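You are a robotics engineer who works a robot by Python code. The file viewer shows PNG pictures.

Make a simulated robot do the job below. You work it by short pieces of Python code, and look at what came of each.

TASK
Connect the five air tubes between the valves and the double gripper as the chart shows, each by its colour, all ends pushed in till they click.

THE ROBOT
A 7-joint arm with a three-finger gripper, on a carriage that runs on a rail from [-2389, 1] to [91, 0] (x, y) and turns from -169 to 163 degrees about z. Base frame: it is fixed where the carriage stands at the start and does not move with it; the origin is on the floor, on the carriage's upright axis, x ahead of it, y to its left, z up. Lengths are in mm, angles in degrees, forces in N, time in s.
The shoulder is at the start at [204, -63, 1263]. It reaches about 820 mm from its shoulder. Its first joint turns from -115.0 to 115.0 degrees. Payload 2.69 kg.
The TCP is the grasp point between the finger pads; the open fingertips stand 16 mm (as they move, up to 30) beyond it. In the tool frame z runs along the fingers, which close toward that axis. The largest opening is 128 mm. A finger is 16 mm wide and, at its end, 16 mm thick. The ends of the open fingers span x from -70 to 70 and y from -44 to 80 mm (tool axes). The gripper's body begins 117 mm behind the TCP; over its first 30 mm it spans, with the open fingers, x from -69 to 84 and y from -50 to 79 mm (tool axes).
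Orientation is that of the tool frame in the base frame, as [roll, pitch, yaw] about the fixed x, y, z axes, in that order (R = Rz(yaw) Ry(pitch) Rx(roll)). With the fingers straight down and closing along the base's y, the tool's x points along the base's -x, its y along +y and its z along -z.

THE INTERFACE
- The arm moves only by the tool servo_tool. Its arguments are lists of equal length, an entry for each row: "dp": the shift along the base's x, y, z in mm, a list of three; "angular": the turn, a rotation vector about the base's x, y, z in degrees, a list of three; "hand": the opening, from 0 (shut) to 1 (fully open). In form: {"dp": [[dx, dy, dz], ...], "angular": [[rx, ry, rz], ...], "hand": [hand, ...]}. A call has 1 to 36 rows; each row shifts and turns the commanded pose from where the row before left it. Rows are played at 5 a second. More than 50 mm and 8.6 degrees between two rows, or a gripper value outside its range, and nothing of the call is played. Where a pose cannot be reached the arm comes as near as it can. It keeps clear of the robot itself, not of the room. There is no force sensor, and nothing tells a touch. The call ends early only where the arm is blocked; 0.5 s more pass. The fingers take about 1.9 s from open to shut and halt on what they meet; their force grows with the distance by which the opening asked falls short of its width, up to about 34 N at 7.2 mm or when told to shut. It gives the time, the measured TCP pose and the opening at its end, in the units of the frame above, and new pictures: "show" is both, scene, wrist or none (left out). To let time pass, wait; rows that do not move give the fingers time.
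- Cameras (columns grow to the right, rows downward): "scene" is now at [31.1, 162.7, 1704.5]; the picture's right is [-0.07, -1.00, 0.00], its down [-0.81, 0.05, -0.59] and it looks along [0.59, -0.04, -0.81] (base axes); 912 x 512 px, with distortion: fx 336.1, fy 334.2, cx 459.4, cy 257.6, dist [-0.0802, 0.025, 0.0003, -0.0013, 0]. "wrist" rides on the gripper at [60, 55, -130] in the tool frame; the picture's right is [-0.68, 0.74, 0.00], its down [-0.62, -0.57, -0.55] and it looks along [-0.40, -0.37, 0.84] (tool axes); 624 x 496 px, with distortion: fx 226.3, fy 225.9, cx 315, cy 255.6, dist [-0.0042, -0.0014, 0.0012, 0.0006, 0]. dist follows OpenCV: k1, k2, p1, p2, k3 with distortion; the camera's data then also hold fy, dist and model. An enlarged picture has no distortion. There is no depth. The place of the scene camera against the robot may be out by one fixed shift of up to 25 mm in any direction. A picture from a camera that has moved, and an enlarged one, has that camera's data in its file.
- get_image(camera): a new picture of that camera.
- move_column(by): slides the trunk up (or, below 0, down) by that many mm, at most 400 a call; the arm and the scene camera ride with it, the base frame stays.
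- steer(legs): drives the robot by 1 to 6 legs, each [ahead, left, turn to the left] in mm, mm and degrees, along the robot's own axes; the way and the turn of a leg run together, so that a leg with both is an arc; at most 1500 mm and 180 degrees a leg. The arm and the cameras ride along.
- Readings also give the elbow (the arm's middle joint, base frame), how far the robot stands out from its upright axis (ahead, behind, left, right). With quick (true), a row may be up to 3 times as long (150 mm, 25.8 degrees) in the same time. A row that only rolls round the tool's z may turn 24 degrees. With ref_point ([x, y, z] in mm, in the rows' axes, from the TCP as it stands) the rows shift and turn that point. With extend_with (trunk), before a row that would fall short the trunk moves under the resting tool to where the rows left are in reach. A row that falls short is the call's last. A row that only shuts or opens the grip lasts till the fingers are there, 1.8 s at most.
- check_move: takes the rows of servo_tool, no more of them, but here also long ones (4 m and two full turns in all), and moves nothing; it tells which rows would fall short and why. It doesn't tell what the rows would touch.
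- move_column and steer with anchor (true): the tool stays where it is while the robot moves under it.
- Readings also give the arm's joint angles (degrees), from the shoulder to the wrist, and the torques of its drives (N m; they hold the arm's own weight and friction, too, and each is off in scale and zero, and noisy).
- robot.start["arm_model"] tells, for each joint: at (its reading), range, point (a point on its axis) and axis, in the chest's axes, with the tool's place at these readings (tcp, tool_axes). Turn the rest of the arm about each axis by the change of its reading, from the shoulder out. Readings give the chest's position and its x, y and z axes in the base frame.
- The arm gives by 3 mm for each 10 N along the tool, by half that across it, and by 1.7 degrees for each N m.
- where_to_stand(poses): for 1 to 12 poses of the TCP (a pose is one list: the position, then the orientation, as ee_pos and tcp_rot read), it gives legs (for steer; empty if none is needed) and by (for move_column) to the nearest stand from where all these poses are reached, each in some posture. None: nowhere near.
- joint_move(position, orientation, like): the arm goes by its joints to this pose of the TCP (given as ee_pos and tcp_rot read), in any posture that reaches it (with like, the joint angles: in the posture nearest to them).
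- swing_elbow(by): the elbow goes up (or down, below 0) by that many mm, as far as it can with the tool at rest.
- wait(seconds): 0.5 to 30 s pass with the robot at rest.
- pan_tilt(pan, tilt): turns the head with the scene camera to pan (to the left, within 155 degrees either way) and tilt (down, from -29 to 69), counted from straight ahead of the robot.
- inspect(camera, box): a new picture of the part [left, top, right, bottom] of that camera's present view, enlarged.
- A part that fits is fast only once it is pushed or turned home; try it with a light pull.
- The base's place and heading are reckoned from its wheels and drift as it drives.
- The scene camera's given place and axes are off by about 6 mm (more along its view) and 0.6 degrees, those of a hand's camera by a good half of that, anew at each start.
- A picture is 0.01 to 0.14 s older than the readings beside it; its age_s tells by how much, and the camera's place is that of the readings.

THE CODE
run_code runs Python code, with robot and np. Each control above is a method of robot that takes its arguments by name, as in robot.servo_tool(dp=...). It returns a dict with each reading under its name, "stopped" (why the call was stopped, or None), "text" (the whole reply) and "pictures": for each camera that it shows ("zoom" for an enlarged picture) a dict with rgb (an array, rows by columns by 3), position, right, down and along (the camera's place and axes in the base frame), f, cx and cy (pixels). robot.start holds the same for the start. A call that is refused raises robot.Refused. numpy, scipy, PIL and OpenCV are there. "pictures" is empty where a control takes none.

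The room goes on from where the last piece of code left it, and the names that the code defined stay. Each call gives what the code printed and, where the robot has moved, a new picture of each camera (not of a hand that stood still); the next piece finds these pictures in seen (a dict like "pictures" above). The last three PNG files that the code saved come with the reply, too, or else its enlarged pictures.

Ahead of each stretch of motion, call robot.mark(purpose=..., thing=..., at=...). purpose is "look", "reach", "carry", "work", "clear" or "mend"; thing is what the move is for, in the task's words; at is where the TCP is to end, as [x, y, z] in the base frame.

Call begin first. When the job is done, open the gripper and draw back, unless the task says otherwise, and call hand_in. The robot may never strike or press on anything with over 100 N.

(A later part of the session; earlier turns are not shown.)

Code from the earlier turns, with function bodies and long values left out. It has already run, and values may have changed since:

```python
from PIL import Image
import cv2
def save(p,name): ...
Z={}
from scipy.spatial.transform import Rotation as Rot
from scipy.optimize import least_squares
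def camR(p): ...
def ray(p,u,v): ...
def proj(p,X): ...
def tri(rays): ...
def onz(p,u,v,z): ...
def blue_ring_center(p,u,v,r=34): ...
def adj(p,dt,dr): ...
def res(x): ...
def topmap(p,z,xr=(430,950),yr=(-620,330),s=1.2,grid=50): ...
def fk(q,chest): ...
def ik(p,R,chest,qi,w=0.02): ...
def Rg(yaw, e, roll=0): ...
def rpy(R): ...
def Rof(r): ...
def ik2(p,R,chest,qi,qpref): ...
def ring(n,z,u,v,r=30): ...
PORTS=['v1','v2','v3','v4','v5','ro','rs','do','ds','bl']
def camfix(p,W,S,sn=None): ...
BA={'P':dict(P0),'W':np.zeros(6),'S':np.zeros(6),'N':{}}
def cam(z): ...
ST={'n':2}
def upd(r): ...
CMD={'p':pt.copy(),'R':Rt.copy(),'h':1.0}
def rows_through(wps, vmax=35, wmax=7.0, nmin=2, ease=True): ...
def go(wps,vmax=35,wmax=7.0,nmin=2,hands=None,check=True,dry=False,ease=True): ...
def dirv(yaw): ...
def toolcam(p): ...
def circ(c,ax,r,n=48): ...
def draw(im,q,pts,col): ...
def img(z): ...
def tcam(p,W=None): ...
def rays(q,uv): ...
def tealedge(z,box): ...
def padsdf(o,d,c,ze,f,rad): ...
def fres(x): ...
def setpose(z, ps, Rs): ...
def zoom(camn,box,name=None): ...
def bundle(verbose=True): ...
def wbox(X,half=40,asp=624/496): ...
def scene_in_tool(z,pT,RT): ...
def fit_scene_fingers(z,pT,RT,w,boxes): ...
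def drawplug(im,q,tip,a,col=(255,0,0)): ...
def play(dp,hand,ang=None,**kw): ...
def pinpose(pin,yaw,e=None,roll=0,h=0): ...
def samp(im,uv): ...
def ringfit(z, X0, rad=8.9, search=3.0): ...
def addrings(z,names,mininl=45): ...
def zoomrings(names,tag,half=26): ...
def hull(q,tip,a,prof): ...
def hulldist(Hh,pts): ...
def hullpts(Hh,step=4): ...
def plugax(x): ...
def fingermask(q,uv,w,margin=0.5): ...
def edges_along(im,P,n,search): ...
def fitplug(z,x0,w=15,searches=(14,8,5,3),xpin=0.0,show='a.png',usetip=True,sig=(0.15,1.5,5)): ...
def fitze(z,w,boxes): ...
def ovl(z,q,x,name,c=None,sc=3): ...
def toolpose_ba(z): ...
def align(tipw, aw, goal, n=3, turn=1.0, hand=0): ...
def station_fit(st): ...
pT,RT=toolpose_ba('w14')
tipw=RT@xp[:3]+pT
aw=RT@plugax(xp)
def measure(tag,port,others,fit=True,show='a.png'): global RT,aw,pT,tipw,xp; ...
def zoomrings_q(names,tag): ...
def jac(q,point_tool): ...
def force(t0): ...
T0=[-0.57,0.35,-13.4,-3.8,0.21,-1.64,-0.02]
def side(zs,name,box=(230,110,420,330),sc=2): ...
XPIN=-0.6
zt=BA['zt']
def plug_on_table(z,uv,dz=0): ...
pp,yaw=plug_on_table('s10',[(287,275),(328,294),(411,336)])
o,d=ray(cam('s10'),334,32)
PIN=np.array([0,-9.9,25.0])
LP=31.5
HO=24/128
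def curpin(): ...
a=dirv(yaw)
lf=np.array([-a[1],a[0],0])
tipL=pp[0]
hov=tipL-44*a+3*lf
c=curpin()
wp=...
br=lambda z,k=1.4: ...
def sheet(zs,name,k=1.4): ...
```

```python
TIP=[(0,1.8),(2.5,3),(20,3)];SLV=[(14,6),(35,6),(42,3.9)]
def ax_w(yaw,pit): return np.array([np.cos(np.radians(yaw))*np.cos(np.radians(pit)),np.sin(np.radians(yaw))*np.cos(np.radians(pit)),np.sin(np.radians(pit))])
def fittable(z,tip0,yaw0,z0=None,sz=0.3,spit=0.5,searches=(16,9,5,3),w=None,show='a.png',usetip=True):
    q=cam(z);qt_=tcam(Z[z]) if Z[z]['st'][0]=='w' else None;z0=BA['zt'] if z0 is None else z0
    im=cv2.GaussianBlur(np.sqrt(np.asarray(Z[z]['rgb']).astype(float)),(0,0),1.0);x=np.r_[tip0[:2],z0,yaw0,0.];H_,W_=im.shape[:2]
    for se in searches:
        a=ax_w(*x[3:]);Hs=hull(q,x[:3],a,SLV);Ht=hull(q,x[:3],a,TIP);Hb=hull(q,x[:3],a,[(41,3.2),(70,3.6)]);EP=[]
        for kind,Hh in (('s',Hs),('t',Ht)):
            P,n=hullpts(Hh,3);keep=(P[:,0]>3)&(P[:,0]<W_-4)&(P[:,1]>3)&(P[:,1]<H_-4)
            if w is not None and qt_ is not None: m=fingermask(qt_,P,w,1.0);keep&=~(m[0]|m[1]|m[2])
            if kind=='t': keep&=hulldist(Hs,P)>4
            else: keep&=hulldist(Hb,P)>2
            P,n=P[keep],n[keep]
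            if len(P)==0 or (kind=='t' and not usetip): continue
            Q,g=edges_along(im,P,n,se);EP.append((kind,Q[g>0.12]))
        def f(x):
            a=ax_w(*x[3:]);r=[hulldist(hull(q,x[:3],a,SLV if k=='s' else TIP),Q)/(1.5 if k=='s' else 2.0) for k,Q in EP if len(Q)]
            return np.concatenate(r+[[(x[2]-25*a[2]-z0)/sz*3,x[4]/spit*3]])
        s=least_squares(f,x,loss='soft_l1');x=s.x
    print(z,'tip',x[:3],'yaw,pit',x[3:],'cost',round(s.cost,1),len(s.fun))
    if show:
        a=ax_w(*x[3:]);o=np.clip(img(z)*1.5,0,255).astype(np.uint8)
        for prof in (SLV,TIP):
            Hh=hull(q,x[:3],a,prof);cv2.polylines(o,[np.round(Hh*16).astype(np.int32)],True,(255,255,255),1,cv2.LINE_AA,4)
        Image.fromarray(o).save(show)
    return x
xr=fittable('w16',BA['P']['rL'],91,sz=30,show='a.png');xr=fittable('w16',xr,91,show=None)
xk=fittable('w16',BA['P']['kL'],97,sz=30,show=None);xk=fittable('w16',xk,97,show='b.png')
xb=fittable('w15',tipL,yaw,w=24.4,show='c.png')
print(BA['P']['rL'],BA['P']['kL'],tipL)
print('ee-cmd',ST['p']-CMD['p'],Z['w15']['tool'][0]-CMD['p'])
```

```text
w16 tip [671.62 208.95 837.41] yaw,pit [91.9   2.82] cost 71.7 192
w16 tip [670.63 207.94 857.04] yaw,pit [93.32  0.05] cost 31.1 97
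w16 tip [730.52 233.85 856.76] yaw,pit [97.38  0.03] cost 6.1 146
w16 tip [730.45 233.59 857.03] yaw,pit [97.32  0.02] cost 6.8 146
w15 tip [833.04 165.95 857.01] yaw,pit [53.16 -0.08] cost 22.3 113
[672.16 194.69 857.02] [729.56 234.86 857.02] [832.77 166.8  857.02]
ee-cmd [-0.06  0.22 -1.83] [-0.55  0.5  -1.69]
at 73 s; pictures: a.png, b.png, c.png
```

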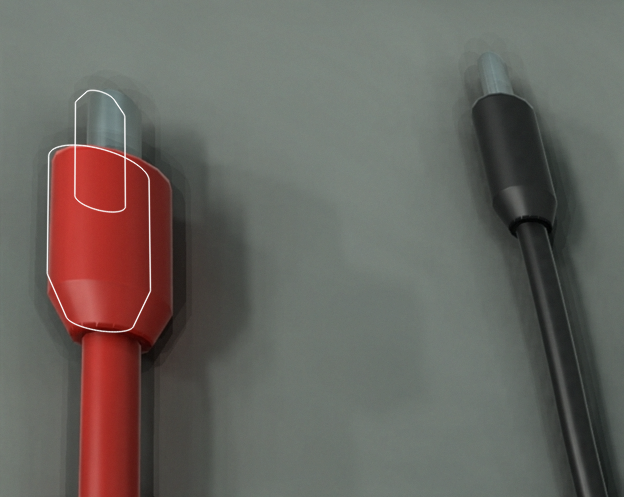

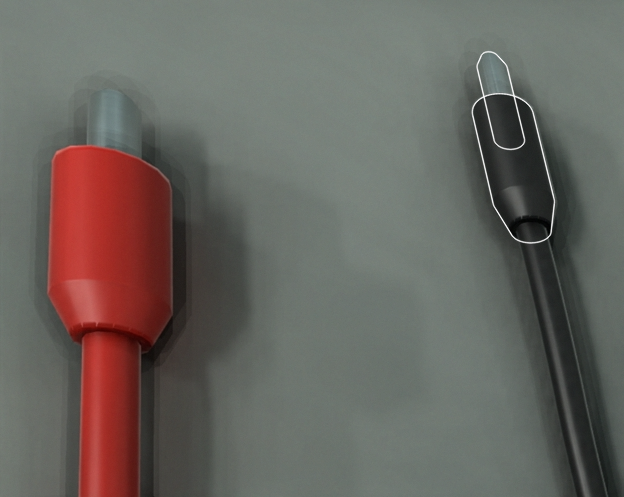

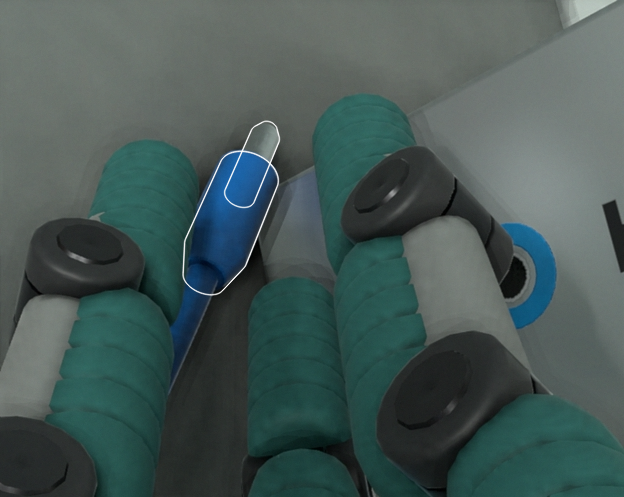

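```python
p1=hov+[0,0,3.6];p2=p1+5*a+6*lf;p3=p1+11.5*a+8.5*lf
print(p1,p3,'inner finger x',(p1-17.3*lf)[0]+9,(p3-17.3*lf)[0]+9)
c=curpin()
play([(p1-c)*0.6,(p1-c)*0.4,p2-p1,p3-p2],[HO]*4)
zoom('wrist',[262,192,366,275],'w19');zoom('scene',[425,170,495,210],'s13')
xb=fittable('w19',xb[:3]+9*lf,yaw+4,w=24.4,show='a.png',searches=(20,12,6,3));sheet(['s13'],'b.png')
def rel(x,z):
    pT,RT=toolpose_ba(z);a_=ax_w(*x[3:]);d=x[:3]-LP*a_-(pT+RT@PIN);f=RT[:,2]*[1,1,0];f/=np.linalg.norm(f)
    print('pinch point from hand pin: fwd',round(d@f,1),'left',round(d@np.array([-f[1],f[0],0]),1),'up',round(d[2],1),'dyaw',round((x[3]-np.degrees(np.arctan2(f[1],f[0]))+180)%360-180,1),'tool-cmd',pT-CMD['p']);return d
d=rel(xb,'w19')
```

```text
[803.17 134.11 860.62] [803.61 148.4  860.62] inner finger x 825.7491905697005 826.1971419370607
t 73.7 p [793.2 134.  879.8] rot [114.0, 0.1, 141.8] w 24.4 q [23.2, -22.3, 60.1, 108.9, -37.8, -70.0, 119.4] tq [-0.34, 0.01, -14.4, -2.61, 0.32, -1.5, -0.04]  
  err [ 1.24  0.37 -0.03] [-0.06 -0.08  0.06]
w19 tip [824.12 172.04 861.5 ] yaw,pit [50.84 -1.45] cost 103.4 159
pinch point from hand pin: fwd -1.7 left -0.5 up 2.4 dyaw -0.9 tool-cmd [ 1.23  0.87 -0.75]
at 74 s; pictures: scene, wrist, a.png, b.png
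```

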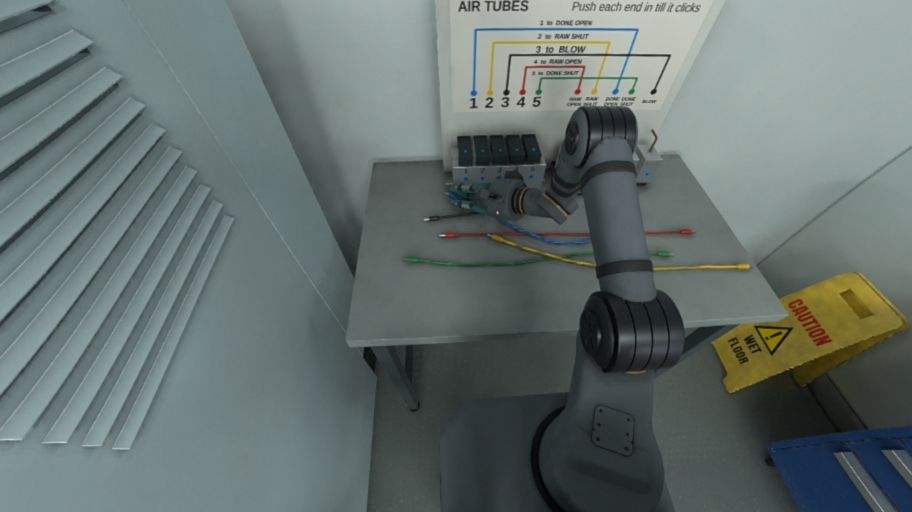

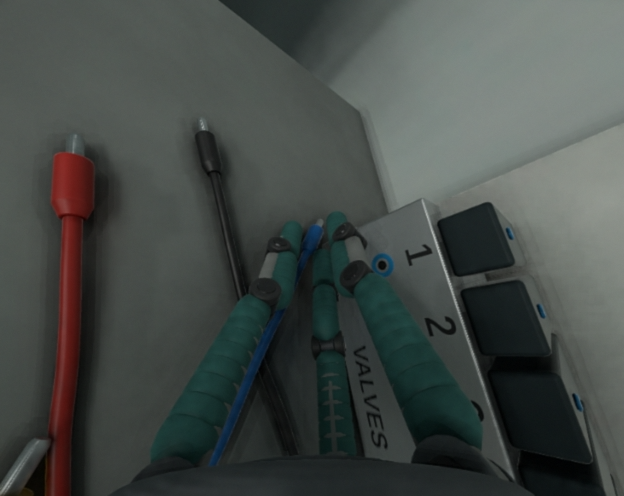

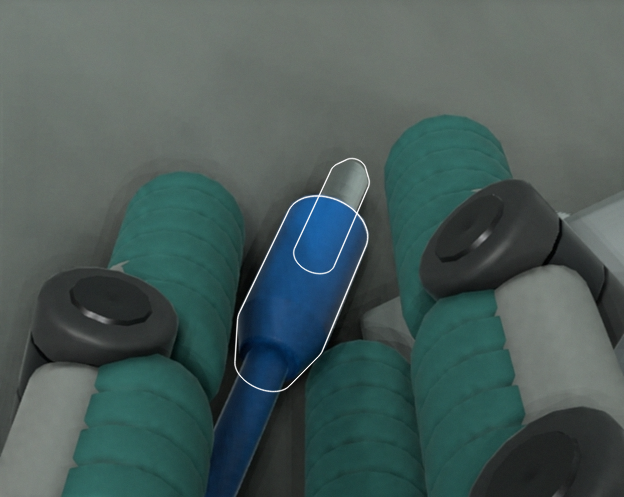

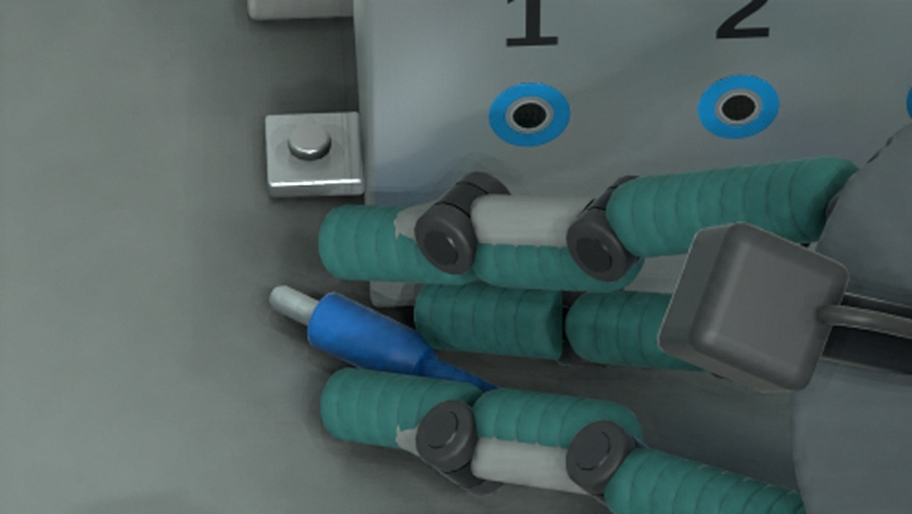

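```python
xb=fittable('w19',xb[:3]+[3,1,0],yaw,w=24.4,sz=0.01,spit=0.02,show='a.png',searches=(10,6,3));d=rel(xb,'w19')
addrings('s13',['v1','v2']);station_fit(Z['s13']['st'])
xs=fittable('s13',xb,xb[3],sz=0.01,spit=0.02,show='b.png',searches=(10,6,3))
```

```text
w19 tip [829.22 174.99 857.02] yaw,pit [52.13 -0.  ] cost 51.9 172
pinch point from hand pin: fwd 3.8 left -3.4 up -2.8 dyaw 0.4 tool-cmd [ 1.23  0.87 -0.75]
v1 s13 [528.99 114.44] 8.7 72 pred [527.54 113.48]
v2 s13 [737.96 106.57] 8.71 72 pred [736.41 105.5 ]
station s16 [ 0.08  0.11  0.03  0.   -0.01  0.01] cost 0.0 2 sd [0.9  0.8  0.87]
s13 tip [828.72 175.59 857.02] yaw,pit [53.68 -0.  ] cost 19.6 141
at 74 s; pictures: a.png, b.png
```

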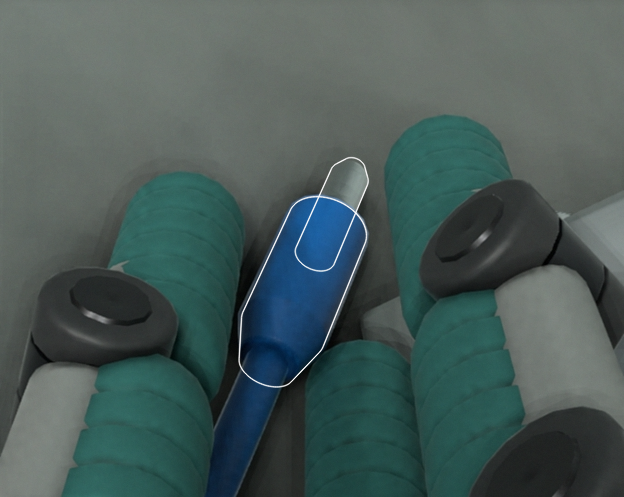

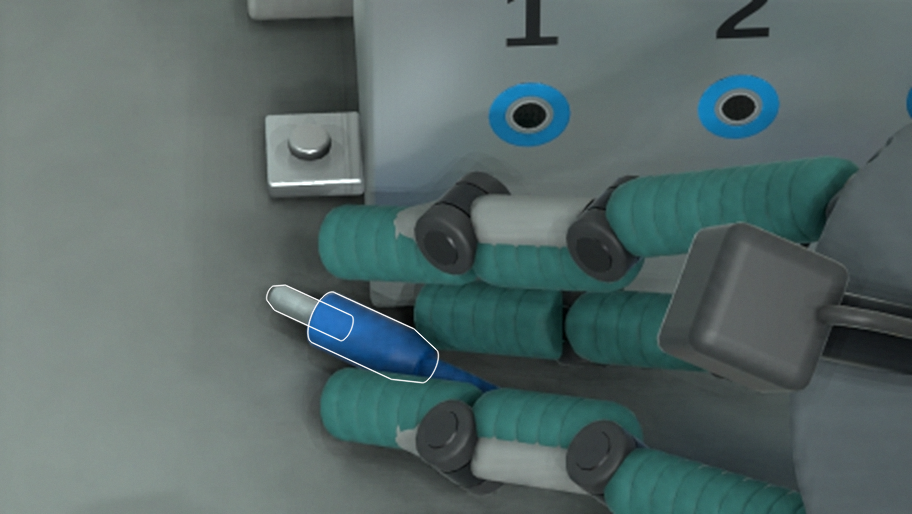

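```python
TIP=[(0.6,1.8),(3.0,3),(20,3)]
play([3.2*a+1.5*lf+[0,0,-0.7],[0,0,-1.8],[0,0,0]],[HO,12/128,0])
PV=BA['P']['v1'];c=curpin()
if ST['r']['gripper_width']>13:
    robot.mark(purpose='carry',thing='blue air tube, left end to valve 1',at=list(pinpose(PV-[LP+15,0,0],0)[0]))
    go([pinpose(c+[-12,-3,22],yaw-4),pinpose([776,130,900],18),pinpose(PV+[-15-LP,0,0],0,e=25)],vmax=25)
    xp=np.array([-0.2,2.8,53.5,24.5,0])
    measure('m5','v1',['v1','v2','v3','v4','v5'])
    sheet(['m5'],'b.png')
```

```text
t 79.6 p [793.5 137.9 877. ] rot [113.8, 0.1, 141.8] w 15.1 q [22.9, -22.4, 60.7, 108.8, -37.0, -70.5, 119.0] tq [-0.08, 0.12, -13.57, -2.63, 0.17, -1.12, -0.01]  
  err [ 0.73  0.83 -0.33] [ 0.1  -0.2   0.06]
t 82.2 p [762.9 117.4 924.1] rot [114.8, -0.1, 90.0] w 15.1 q [6.5, -39.3, 45.7, 138.4, 55.1, -81.1, 115.7] tq [0.04, 0.16, -11.58, -2.06, -0.1, -1.66, 0.04]  
  rows 9 err [-1.53 -1.07 -0.05] [ 0.1 -0.2 -0. ]
station w18 [ 0.57  0.2   0.7   0.06 -0.02 -0.02] cost 1.1 4 sd [0.36 0.22 0.33]
plug tip [ 1.05  3.03 55.06] pitch,yaw [26.1   2.96] sd [0.15 0.17 0.36 0.44 0.24] pin [ -0.6  -10.96  26.5 ] len 31.8 cost 11.4 130
tool-cmd [-0.54 -0.49  0.56] [ 0.15 -0.17  0.05] axis [1.   0.05 0.02] PORT-TIP [14.27 -0.65  0.27]
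at 86 s; pictures: scene, wrist, a.png, b.png
```

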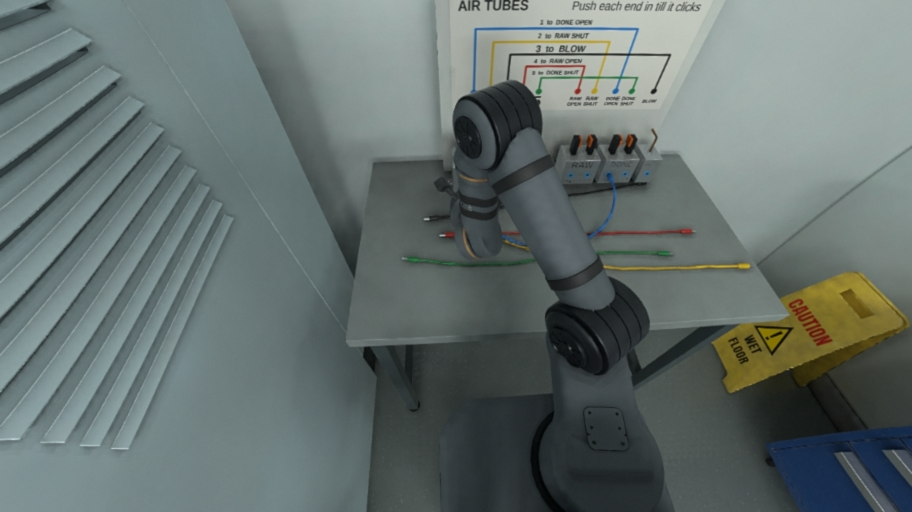

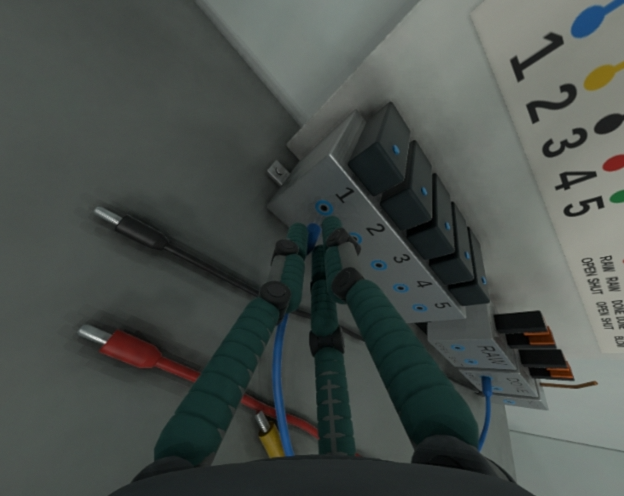

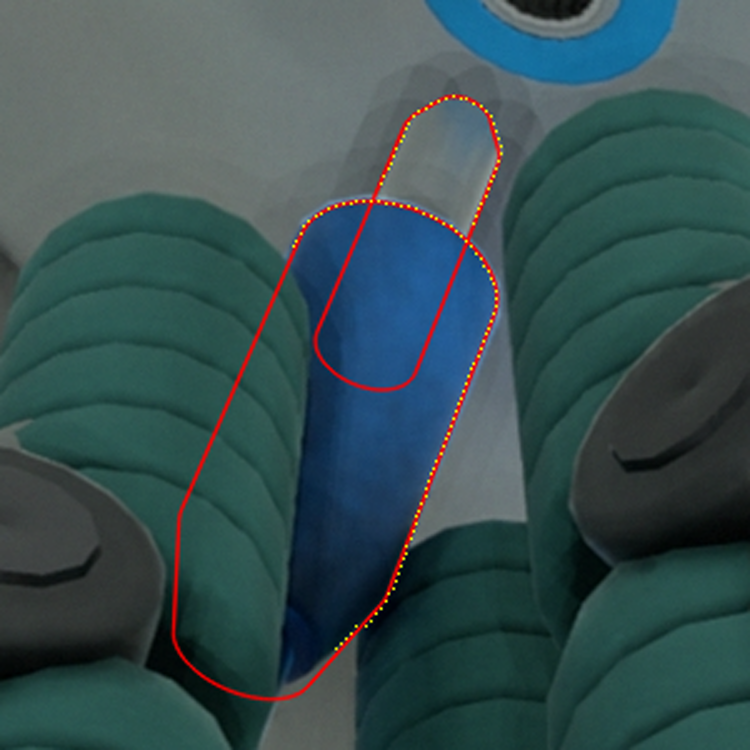

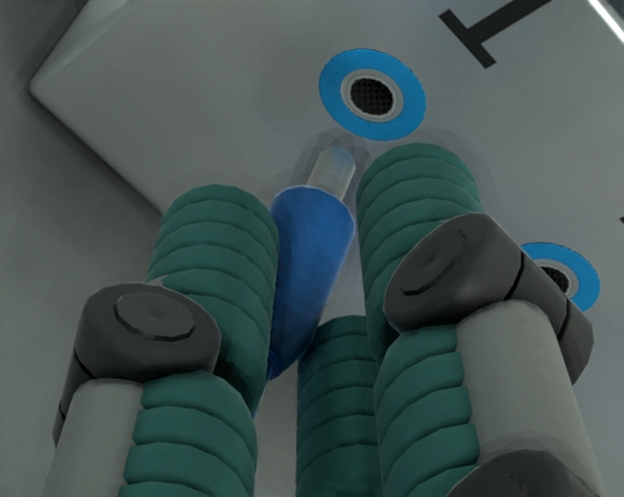

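```python
def insert(port,name,turn=0.8,over=11.5):
    global T0,D0
    T0=list(ST['r']['joint torques']);P=BA['P'][port]
    w=np.cross(aw,[1,0,0])*turn;Rw=Rot.from_rotvec(w).as_matrix();off=tipw-pT
    d=(P-[3,0,0]-tipw)+off-Rw@off
    robot.mark(purpose='work',thing=name,at=list(CMD['p']+d+[15.6,0,0]))
    lat=d*[0,1,1];n=2 if d[0]<16 else 3
    rows=[[d[0]/n,0,0]+(lat*0.7 if i==0 else lat*0.3 if i==1 else 0*lat) for i in range(n)]
    ang=[np.degrees(w)*(0.7 if i==0 else 0.3 if i==1 else 0) for i in range(n)]
    push=[3,4.5,6,6,4.1+over-11.5,3.5]
    play(rows+[[x,0,0] for x in push],[0]*(n+len(push)),ang+[np.zeros(3)]*len(push));force(T0)
def pull(tag,port,others,by=4.0):
    back=-(CMD['p'][0]-pT[0])-by
    play([[back*0.45,0,0],[back*0.35,0,0],[back*0.2,0,0]],[0]*3);force(T0)
    measure(tag,port,others,fit=None)
VAL=PORTS[:5];GRP=PORTS[5:]
insert('v1','blue air tube, left end into valve 1')
measure('m6','v1',VAL[1:],fit=None)
side(['m5','m6'],'a.png')
```

```text
t 88.7 p [792.1 119.1 925.3] rot [117.2, -0.1, 87.8] w 14.4 q [4.3, -34.2, 44.6, 130.4, 52.4, -68.7, 105.9] tq [2.34, 3.9, -14.34, -9.62, -0.36, -3.77, -0.01]  
  err [-11.07  -0.86  -0.03] [0.17 1.17 0.21]
force by the hand [25.93  0.37 -3.63] resid [-0.52  0.56 -0.14 -0.04  0.23  0.36 -0.06] chest [82.0, -0.9, 1100.7] [81.9, -2.5, 0.0]
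station w19 [-0.15  0.1   0.92 -0.02 -0.01 -0.03] cost 0.7 3 sd [0.45 0.4  0.47]
tool-cmd [-11.45  -0.46   0.63] [0.13 1.15 0.28] axis [ 1.    0.01 -0.02] PORT-TIP [-12.69  -0.24   1.09]
at 93 s; pictures: scene, wrist, a.png
```

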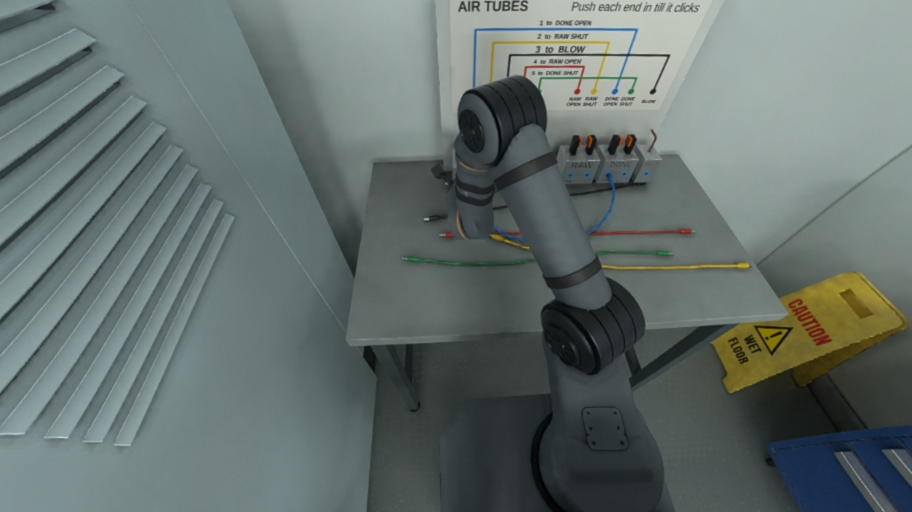

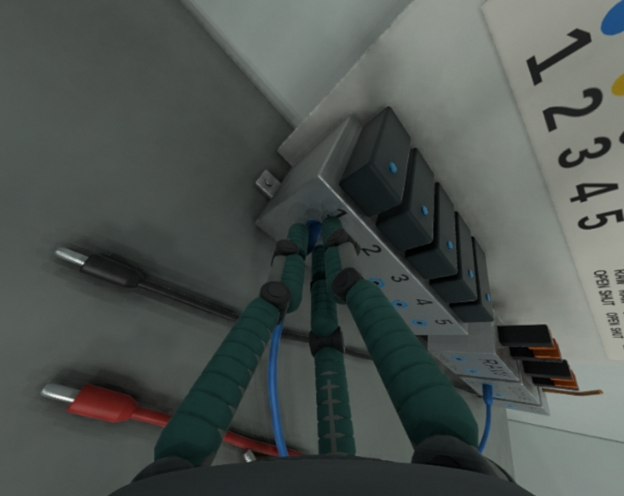

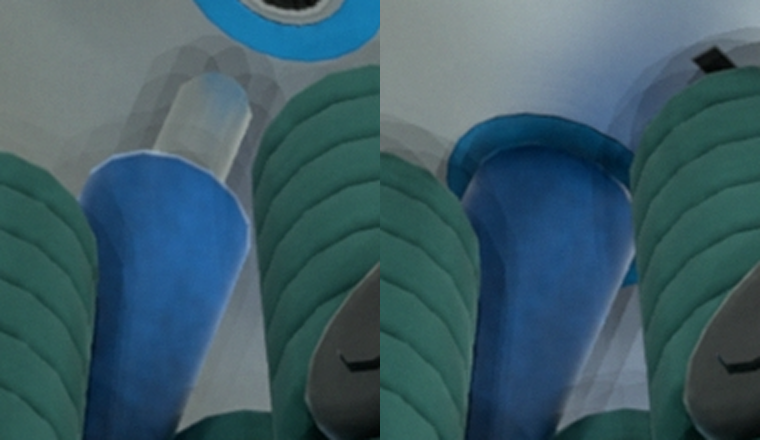

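```python
pull('m7','v1',VAL[1:])
side(['m6','m7'],'a.png')
zoom('scene',[370,150,770,300],'s14')
Image.fromarray(topmap(cam('s14'),BA['zt'])).save('map.png')
```

```text
t 95.3 p [791.9 118.8 925.3] rot [115.8, -0.4, 87.7] w 14.4 q [4.7, -35.4, 45.3, 131.8, 53.9, -72.8, 108.8] tq [-0.45, -1.09, -10.96, 0.4, 0.17, -0.59, 0.03]  
  err [ 4.18 -1.16 -0.03] [ 0.41 -0.24  0.1 ]
force by the hand [-9.3  -0.53  1.78] resid [ 0.24 -0.31 -0.08 -0.12  0.01  0.33 -0.01] chest [86.3, -0.0, 1101.5] [82.4, -2.5, 0.0]
station w20 [ 0.33  0.25  0.88 -0.04 -0.02  0.01] cost 0.8 3 sd [0.46 0.4  0.46]
tool-cmd [ 3.85 -0.82  0.39] [ 0.35 -0.4   0.18] axis [1.   0.01 0.01] PORT-TIP [-13.13   0.13  -0.03]
at 100 s; pictures: scene, wrist, a.png, map.png
```

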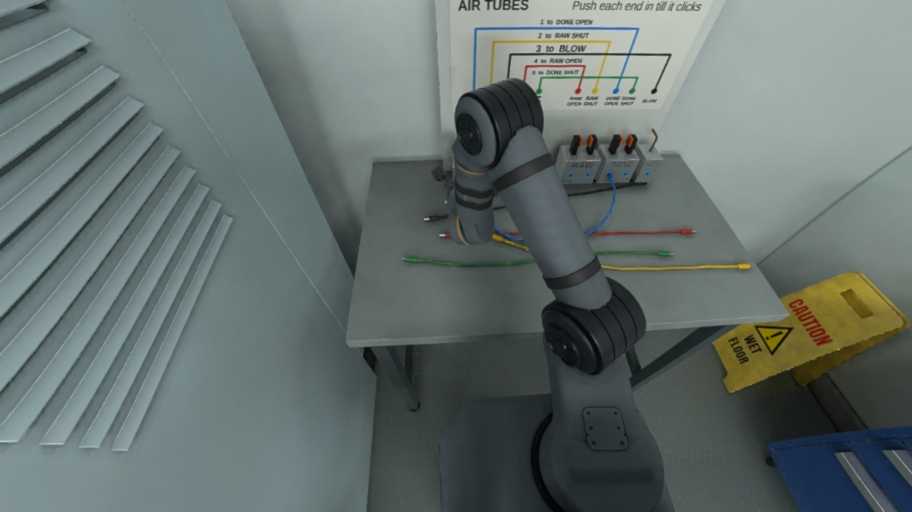

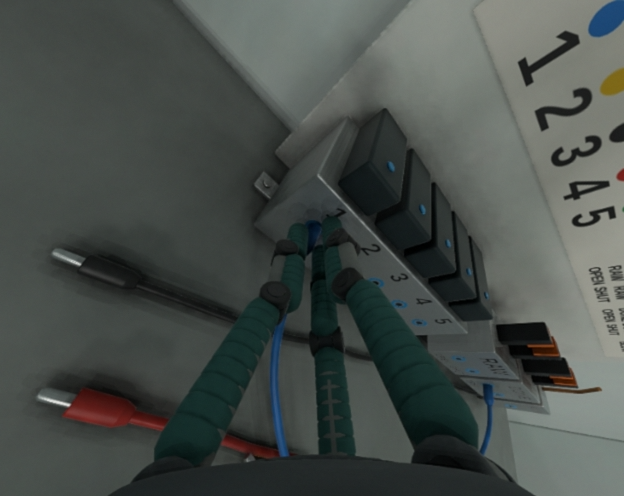

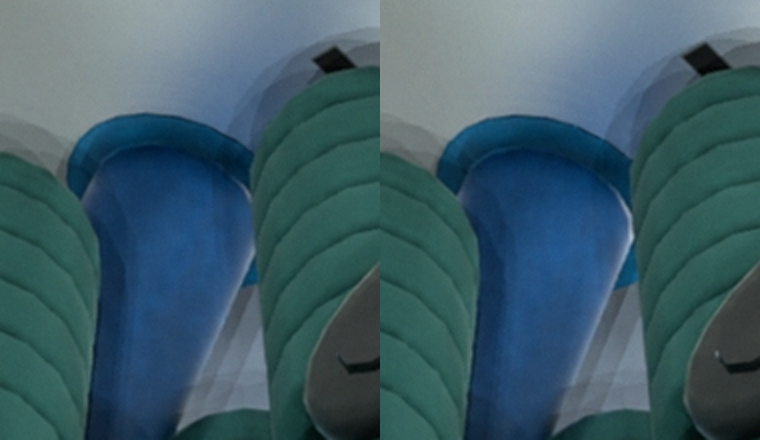

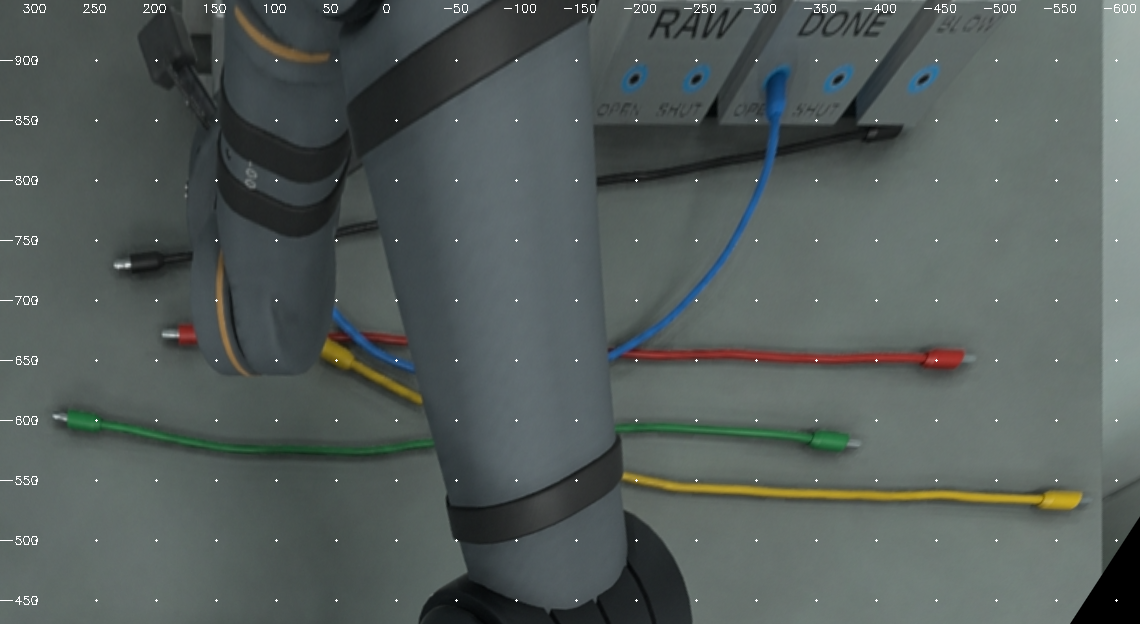

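```python
def release(name):
    robot.mark(purpose='clear',thing=name,at=list(CMD['p']+[-22,0,30]))
    play([[0,0,0]],[HO])
def approach(x,name,via,up=3.3,e=None,dry=False):
    a=dirv(x[3]);pin=np.array([x[0],x[1],x[2]])-LP*ax_w(*x[3:])
    robot.mark(purpose='reach',thing=name,at=list(pinpose(pin,x[3],e)[0]))
    wp=[pinpose(p_,y_,h=HO) for p_,y_ in via]+[pinpose(pin+[0,0,22]-3*a,x[3],e,h=HO)]
    dp,an,h,pp_,rr=rows_through(wp,vmax=40)
    dp=np.vstack([dp,[3*a+[0,0,-11]],[[0,0,-11+up]]]);an=np.vstack([an,np.zeros((2,3))])
    if dry: print(robot.check_move(dp=dp.tolist(),angular=an.tolist(),hand=[HO]*len(dp))['text']);return
    return play(dp,[HO]*len(dp),an)
def lookplug(tag,x,searches=(12,7,4,3),sz=0.01,spit=0.02):
    zoom('wrist',[262,192,366,275],tag)
    setpose(tag,[ST['p'],CMD['p']+[0,0,-0.5]],[ST['R'],CMD['R']])
    x=fittable(tag,x,x[3],z0=None,w=ST['r']['gripper_width'],sz=sz,spit=spit,searches=searches)
    return x,rel(x,tag)
release('blue air tube, left end')
c=curpin()
approach(xk,'black air tube, left end',[(c+[-22,4,32],0),([755,175,935],50)],dry=True)
approach(xk,'black air tube, left end',[(c+[-22,4,32],0),([755,175,935],50)])
xk,d=lookplug('w20',xk)
zoom('scene',[400,160,560,250],'s15');sheet(['s15'],'b.png')
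```

```text
t 101.2 p [787.6 118.8 925.7] rot [116.1, 0.2, 87.8] w 24.4 q [4.6, -35.6, 45.2, 132.5, 54.3, -73.0, 108.7] tq [-0.4, 0.36, -12.42, -2.67, -0.11, -1.49, -0.05]  
  err [-0.12 -1.16  0.37] [-0.18  0.09  0.21]
every row is in reach
t 105.3 p [738.3 183.4 882.3] rot [114.3, 0.6, -172.6] w 24.4 q [21.3, -19.6, 76.6, 58.0, -85.0, -94.5, 163.6] tq [-0.94, -0.18, -13.5, -2.55, 0.25, -0.34, 0.19]  
  err [ 1.43 -0.29  2.77] [-0.22 -0.63  0.07]
w20 tip [729.47 233.73 857.02] yaw,pit [98.22 -0.  ] cost 24.6 136
pinch point from hand pin: fwd 0.7 left 0.5 up -4.9 dyaw 1.0 tool-cmd [-0.   -0.38  1.68]
at 108 s; pictures: scene, wrist, a.png, b.png
```

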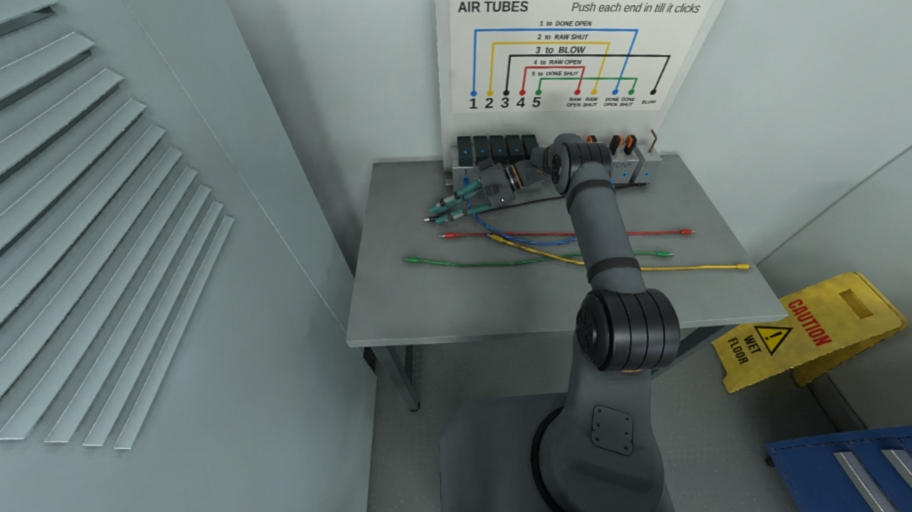

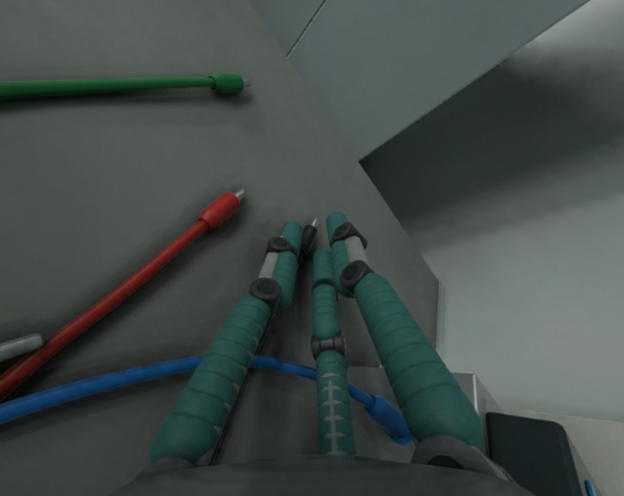

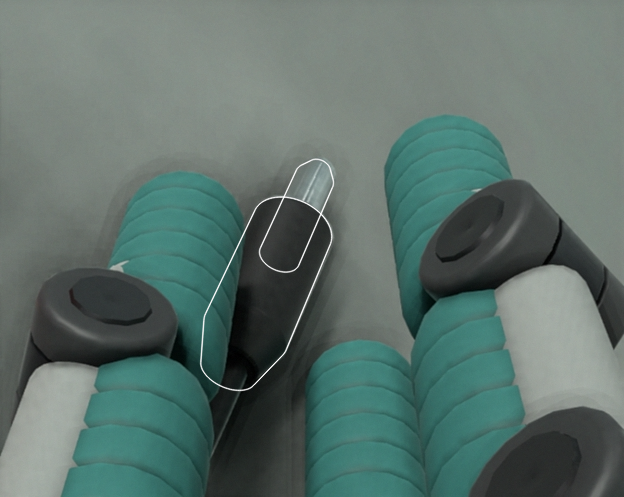

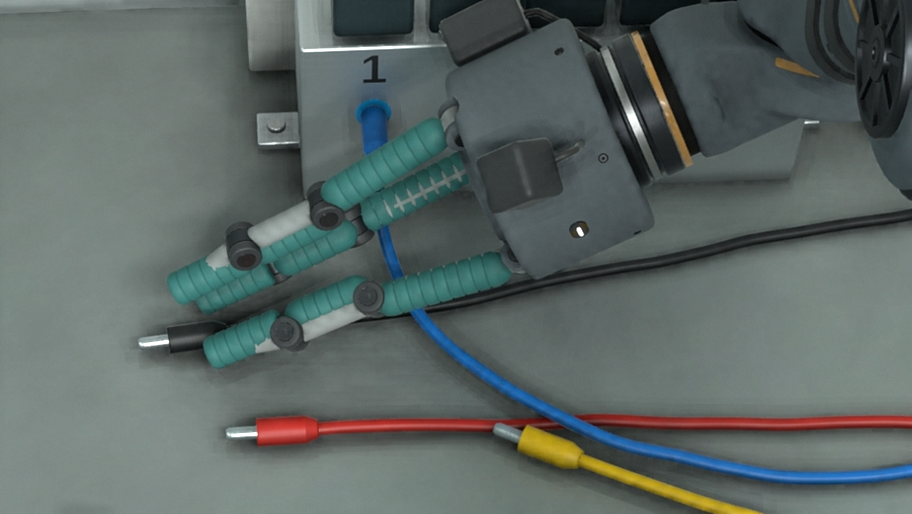

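```python
def close_on(d,fwd_extra=0,e=None,dz=None,dyaw=0):
    # shift the pin by d (level part), go down to the plug, shut
    c=curpin();f=CMD['R'][:,2]*[1,1,0];f/=np.linalg.norm(f);yw=np.degrees(np.arctan2(f[1],f[0]))
    e0=np.degrees(np.arcsin(-CMD['R'][2,2]));e=e0 if e is None else e
    tgt=c+d*[1,1,0]+fwd_extra*f;dz=d[2] if dz is None else dz
    p1,R1,_=pinpose(tgt+[0,0,min(0,dz+2.4)],yw+dyaw,e);w=np.degrees(Rot.from_matrix(R1@CMD['R'].T).as_rotvec())
    rows=[p1-CMD['p'],[0,0,dz-min(0,dz+2.4)],[0,0,0]]
    return play(rows,[HO,12/128,0],[w,np.zeros(3),np.zeros(3)])
close_on(d,fwd_extra=-0.8,e=30,dz=-3.4)
zoom('wrist',[262,192,366,275],'w21');zoom('scene',[400,160,560,250],'s16');sheet(['s16'],'b.png')
E=30;xp=fitplug('w21',[-0.4,6.3,53,30,0],xpin=XPIN)
```

```text
t 117.2 p [735.4 185.6 880.8] rot [120.0, 0.3, -172.4] w 13.6 q [21.5, -21.6, 72.3, 62.1, -90.8, -88.3, 162.9] tq [-0.31, 0.03, -14.04, -3.27, 0.35, -0.24, 0.06]  
  err [-0.67 -0.02  2.81] [ 0.04 -0.3   0.28]
plug tip [ 0.38  4.8  54.97] pitch,yaw [29.15  1.59] sd [0.17 0.19 0.43 0.46 0.24] pin [ -0.52 -11.07  26.5 ] len 32.6 cost 23.7 118
at 119 s; pictures: scene, wrist, b.png, a.png
```

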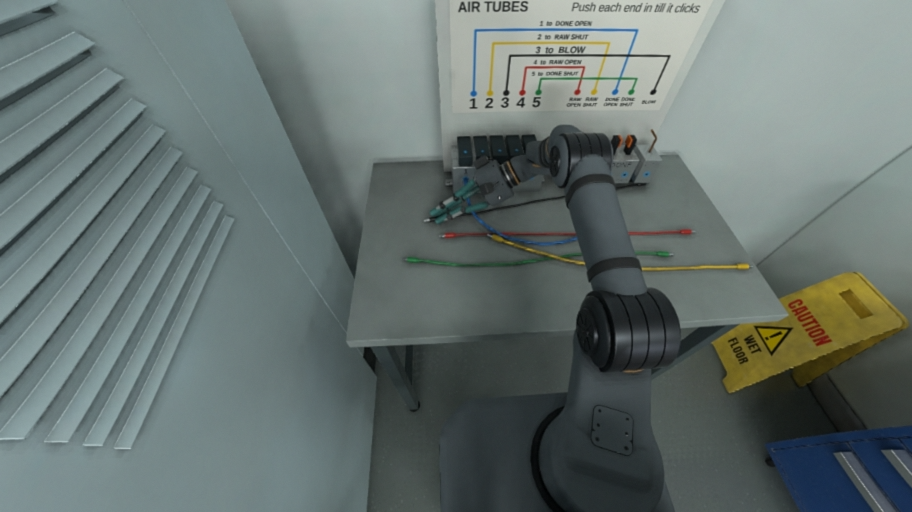

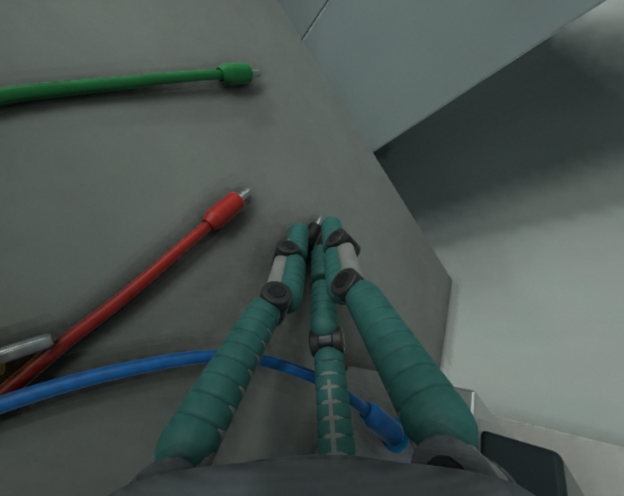

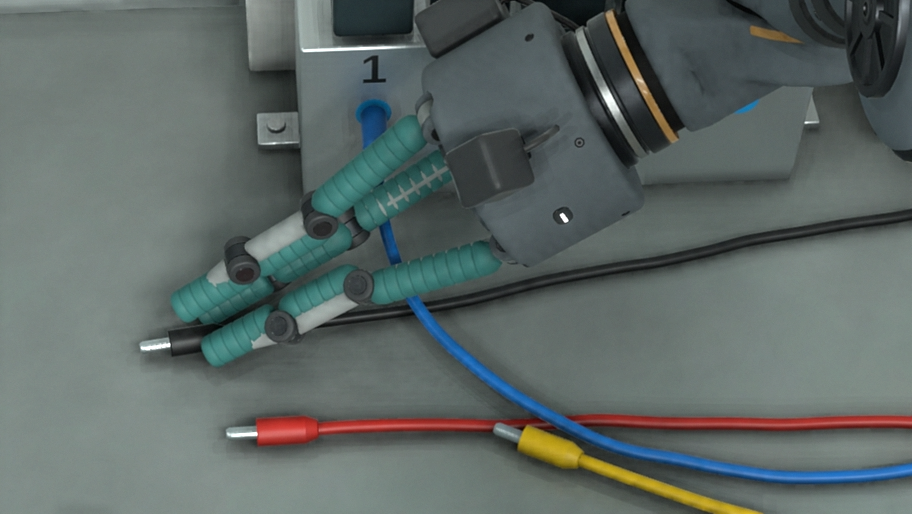

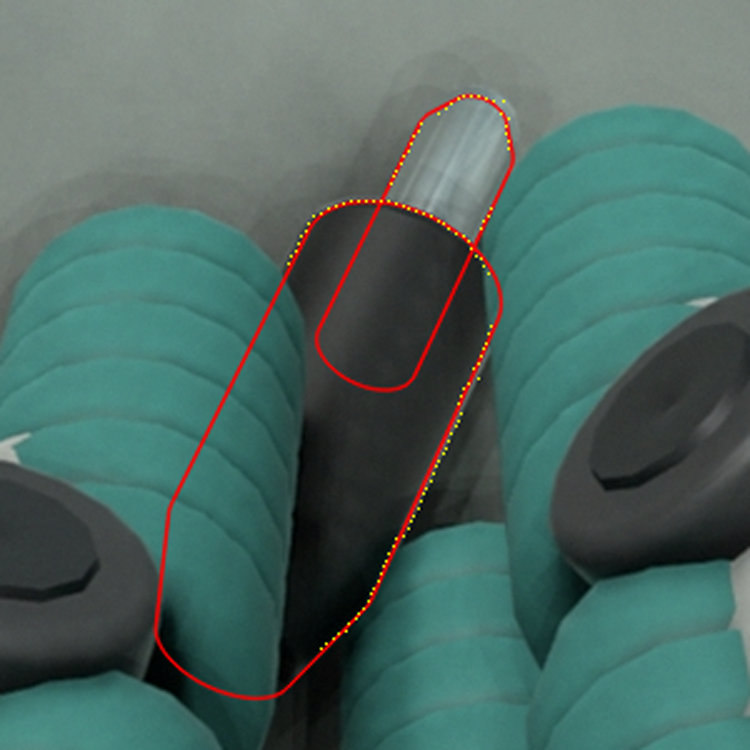

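```python
def prepose(port,xp,gap=15):
    R=Rg(0,xp[3]);return (BA['P'][port]-[gap,0,0]-R@xp[:3],R,0)
c=curpin()
robot.mark(purpose='carry',thing='black air tube, left end to valve 3',at=list(prepose('v3',xp)[0]))
wp=[pinpose(c+[-12,0,30],95),pinpose([665,160,930],65),pinpose([690,65,950],22),pinpose([750,32,920],3),prepose('v3',xp)]
go(wp,dry=True);go(wp,vmax=32)
measure('m8','v3',VAL[1:]+['ro','rs'])
zoom('scene',[370,150,770,300],'s17');Image.fromarray(topmap(cam('s17'),BA['zt'])).save('map.png')
```

```text
17 every row is in reach
t 123.5 p [763.   28.5 927.2] rot [119.0, -0.1, 89.7] w 13.6 q [51.3, -80.1, 44.8, 122.0, 49.5, -58.1, 97.3] tq [-0.35, 0.54, -13.29, -3.71, -0.11, -1.5, -0.03]  
  rows 17 err [-0.99  0.16  0.02] [ 0.1  -0.15 -0.3 ]
station w24 [ 0.38 -0.04  1.3   0.17 -0.03  0.08] cost 8.8 6 sd [0.29 0.15 0.28]
plug tip [ 1.34  6.21 53.9 ] pitch,yaw [32.8   3.33] sd [0.15 0.17 0.37 0.45 0.23] pin [ -0.55 -11.45  26.5 ] len 32.6 cost 12.8 116
tool-cmd [-0.29  0.72  0.54] [ 0.25 -0.2  -0.18] axis [1.   0.05 0.07] PORT-TIP [15.47 -1.62 -2.47]
at 130 s; pictures: scene, wrist, a.png, map.png
```

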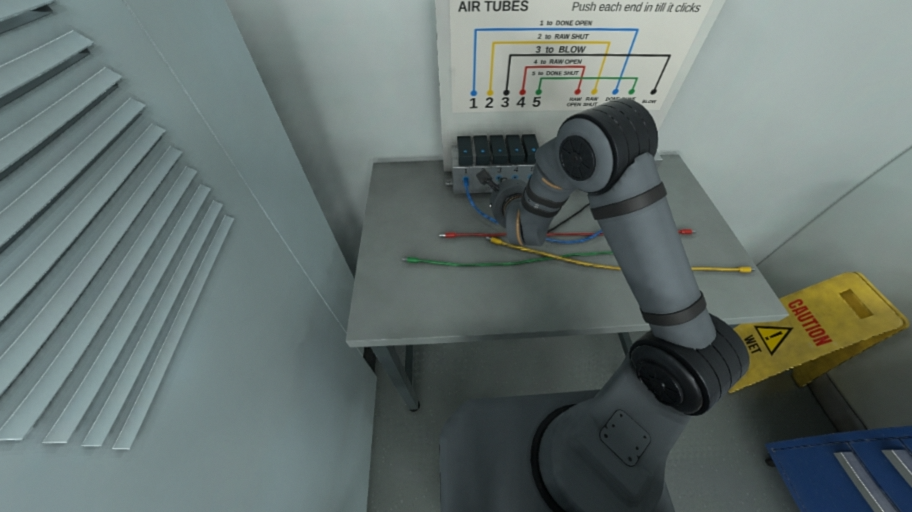

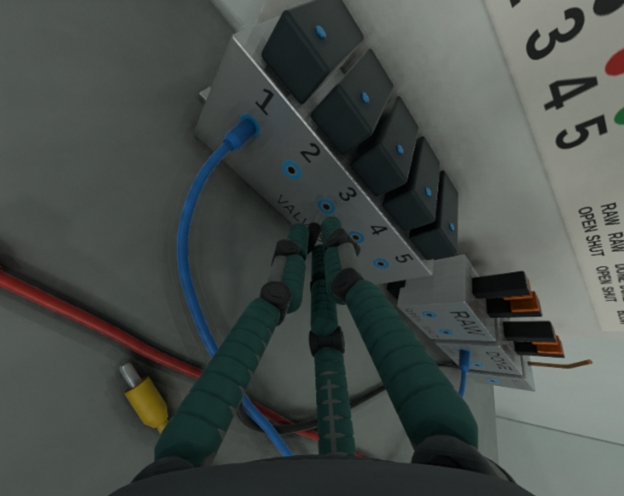

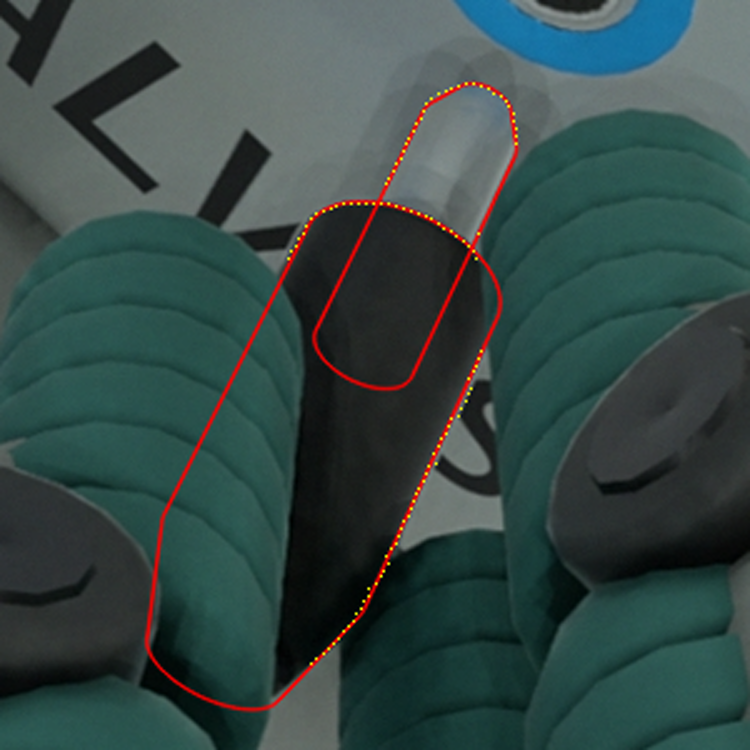

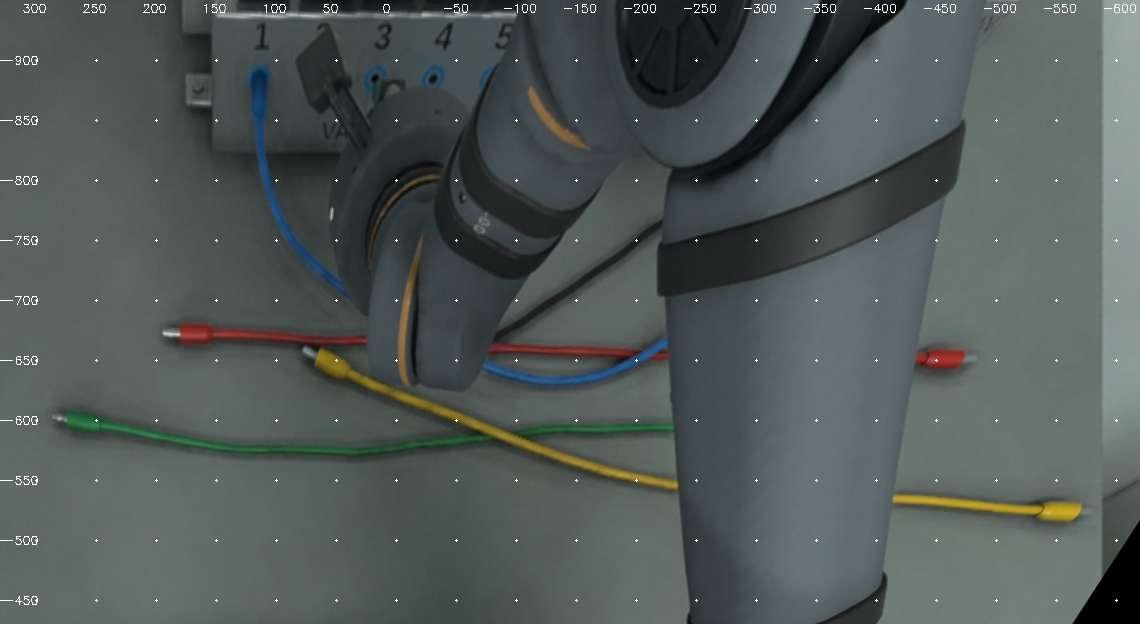

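```python
bundle(False)
for n in PORTS: print(n,BA['P'][n])
pT,RT=toolpose_ba('m8');tipw=RT@xp[:3]+pT;aw=RT@plugax(xp);print('PORT-TIP',BA['P']['v3']-tipw,aw,BA['N'][Z['m8']['st']])
insert('v3','black air tube, left end into valve 3',turn=0.6,over=11)
measure('m9','v3',['v2','v4','v5'],fit=None)
side(['m8','m9'],'a.png')
```

```text
cost 15.9 n 209 W [-1.32 -2.55 -4.33 -0.17 -0.22  0.18] +- [0.36 0.49 0.99 0.06 0.06 0.05] 
S [  5.77   9.21 -13.45   0.04  -0.5   -0.43] zt 856.5 +- 0.9
v1 [829.63 118.46 903.41]
v2 [829.65  73.52 903.41]
v3 [829.67  28.57 903.41]
v4 [829.69 -16.37 903.42]
v5 [829.71 -61.32 903.41]
ro [ 829.82 -172.32  903.37]
rs [ 829.84 -220.33  903.36]
do [ 829.89 -282.35  903.36]
ds [ 829.91 -330.35  903.35]
bl [ 829.94 -396.34  903.34]
PORT-TIP [15.95 -1.42 -2.93] [1.   0.05 0.07] [ 0.33  0.15  0.42  0.02 -0.02  0.  ]
t 132.2 p [799.4  29.1 925.9] rot [121.6, 0.0, 88.0] w 2.5 q [45.6, -71.4, 45.6, 114.8, 49.7, -48.6, 89.0] tq [-0.2, 0.78, -14.98, -7.89, -0.88, -2.98, 0.01]  
  err [-5.    0.59 -0.36] [ 0.04  0.14 -0.16]
force by the hand [11.3   1.16 -0.48] resid [ 0.65 -0.65  0.18 -0.32 -0.17  0.05  0.03] chest [84.3, 0.6, 1102.6] [82.0, -2.5, 0.0]
station w25 [-0.02 -0.75 -0.33  0.02  0.   -0.04] cost 0.6 2 sd [0.27 0.23 0.28]
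tool-cmd [-5.72 -0.93 -1.37] [-0.    0.09 -0.25] axis [1.   0.02 0.02] PORT-TIP [-18.2    1.47   1.44]
at 133 s; pictures: scene, wrist, a.png
```

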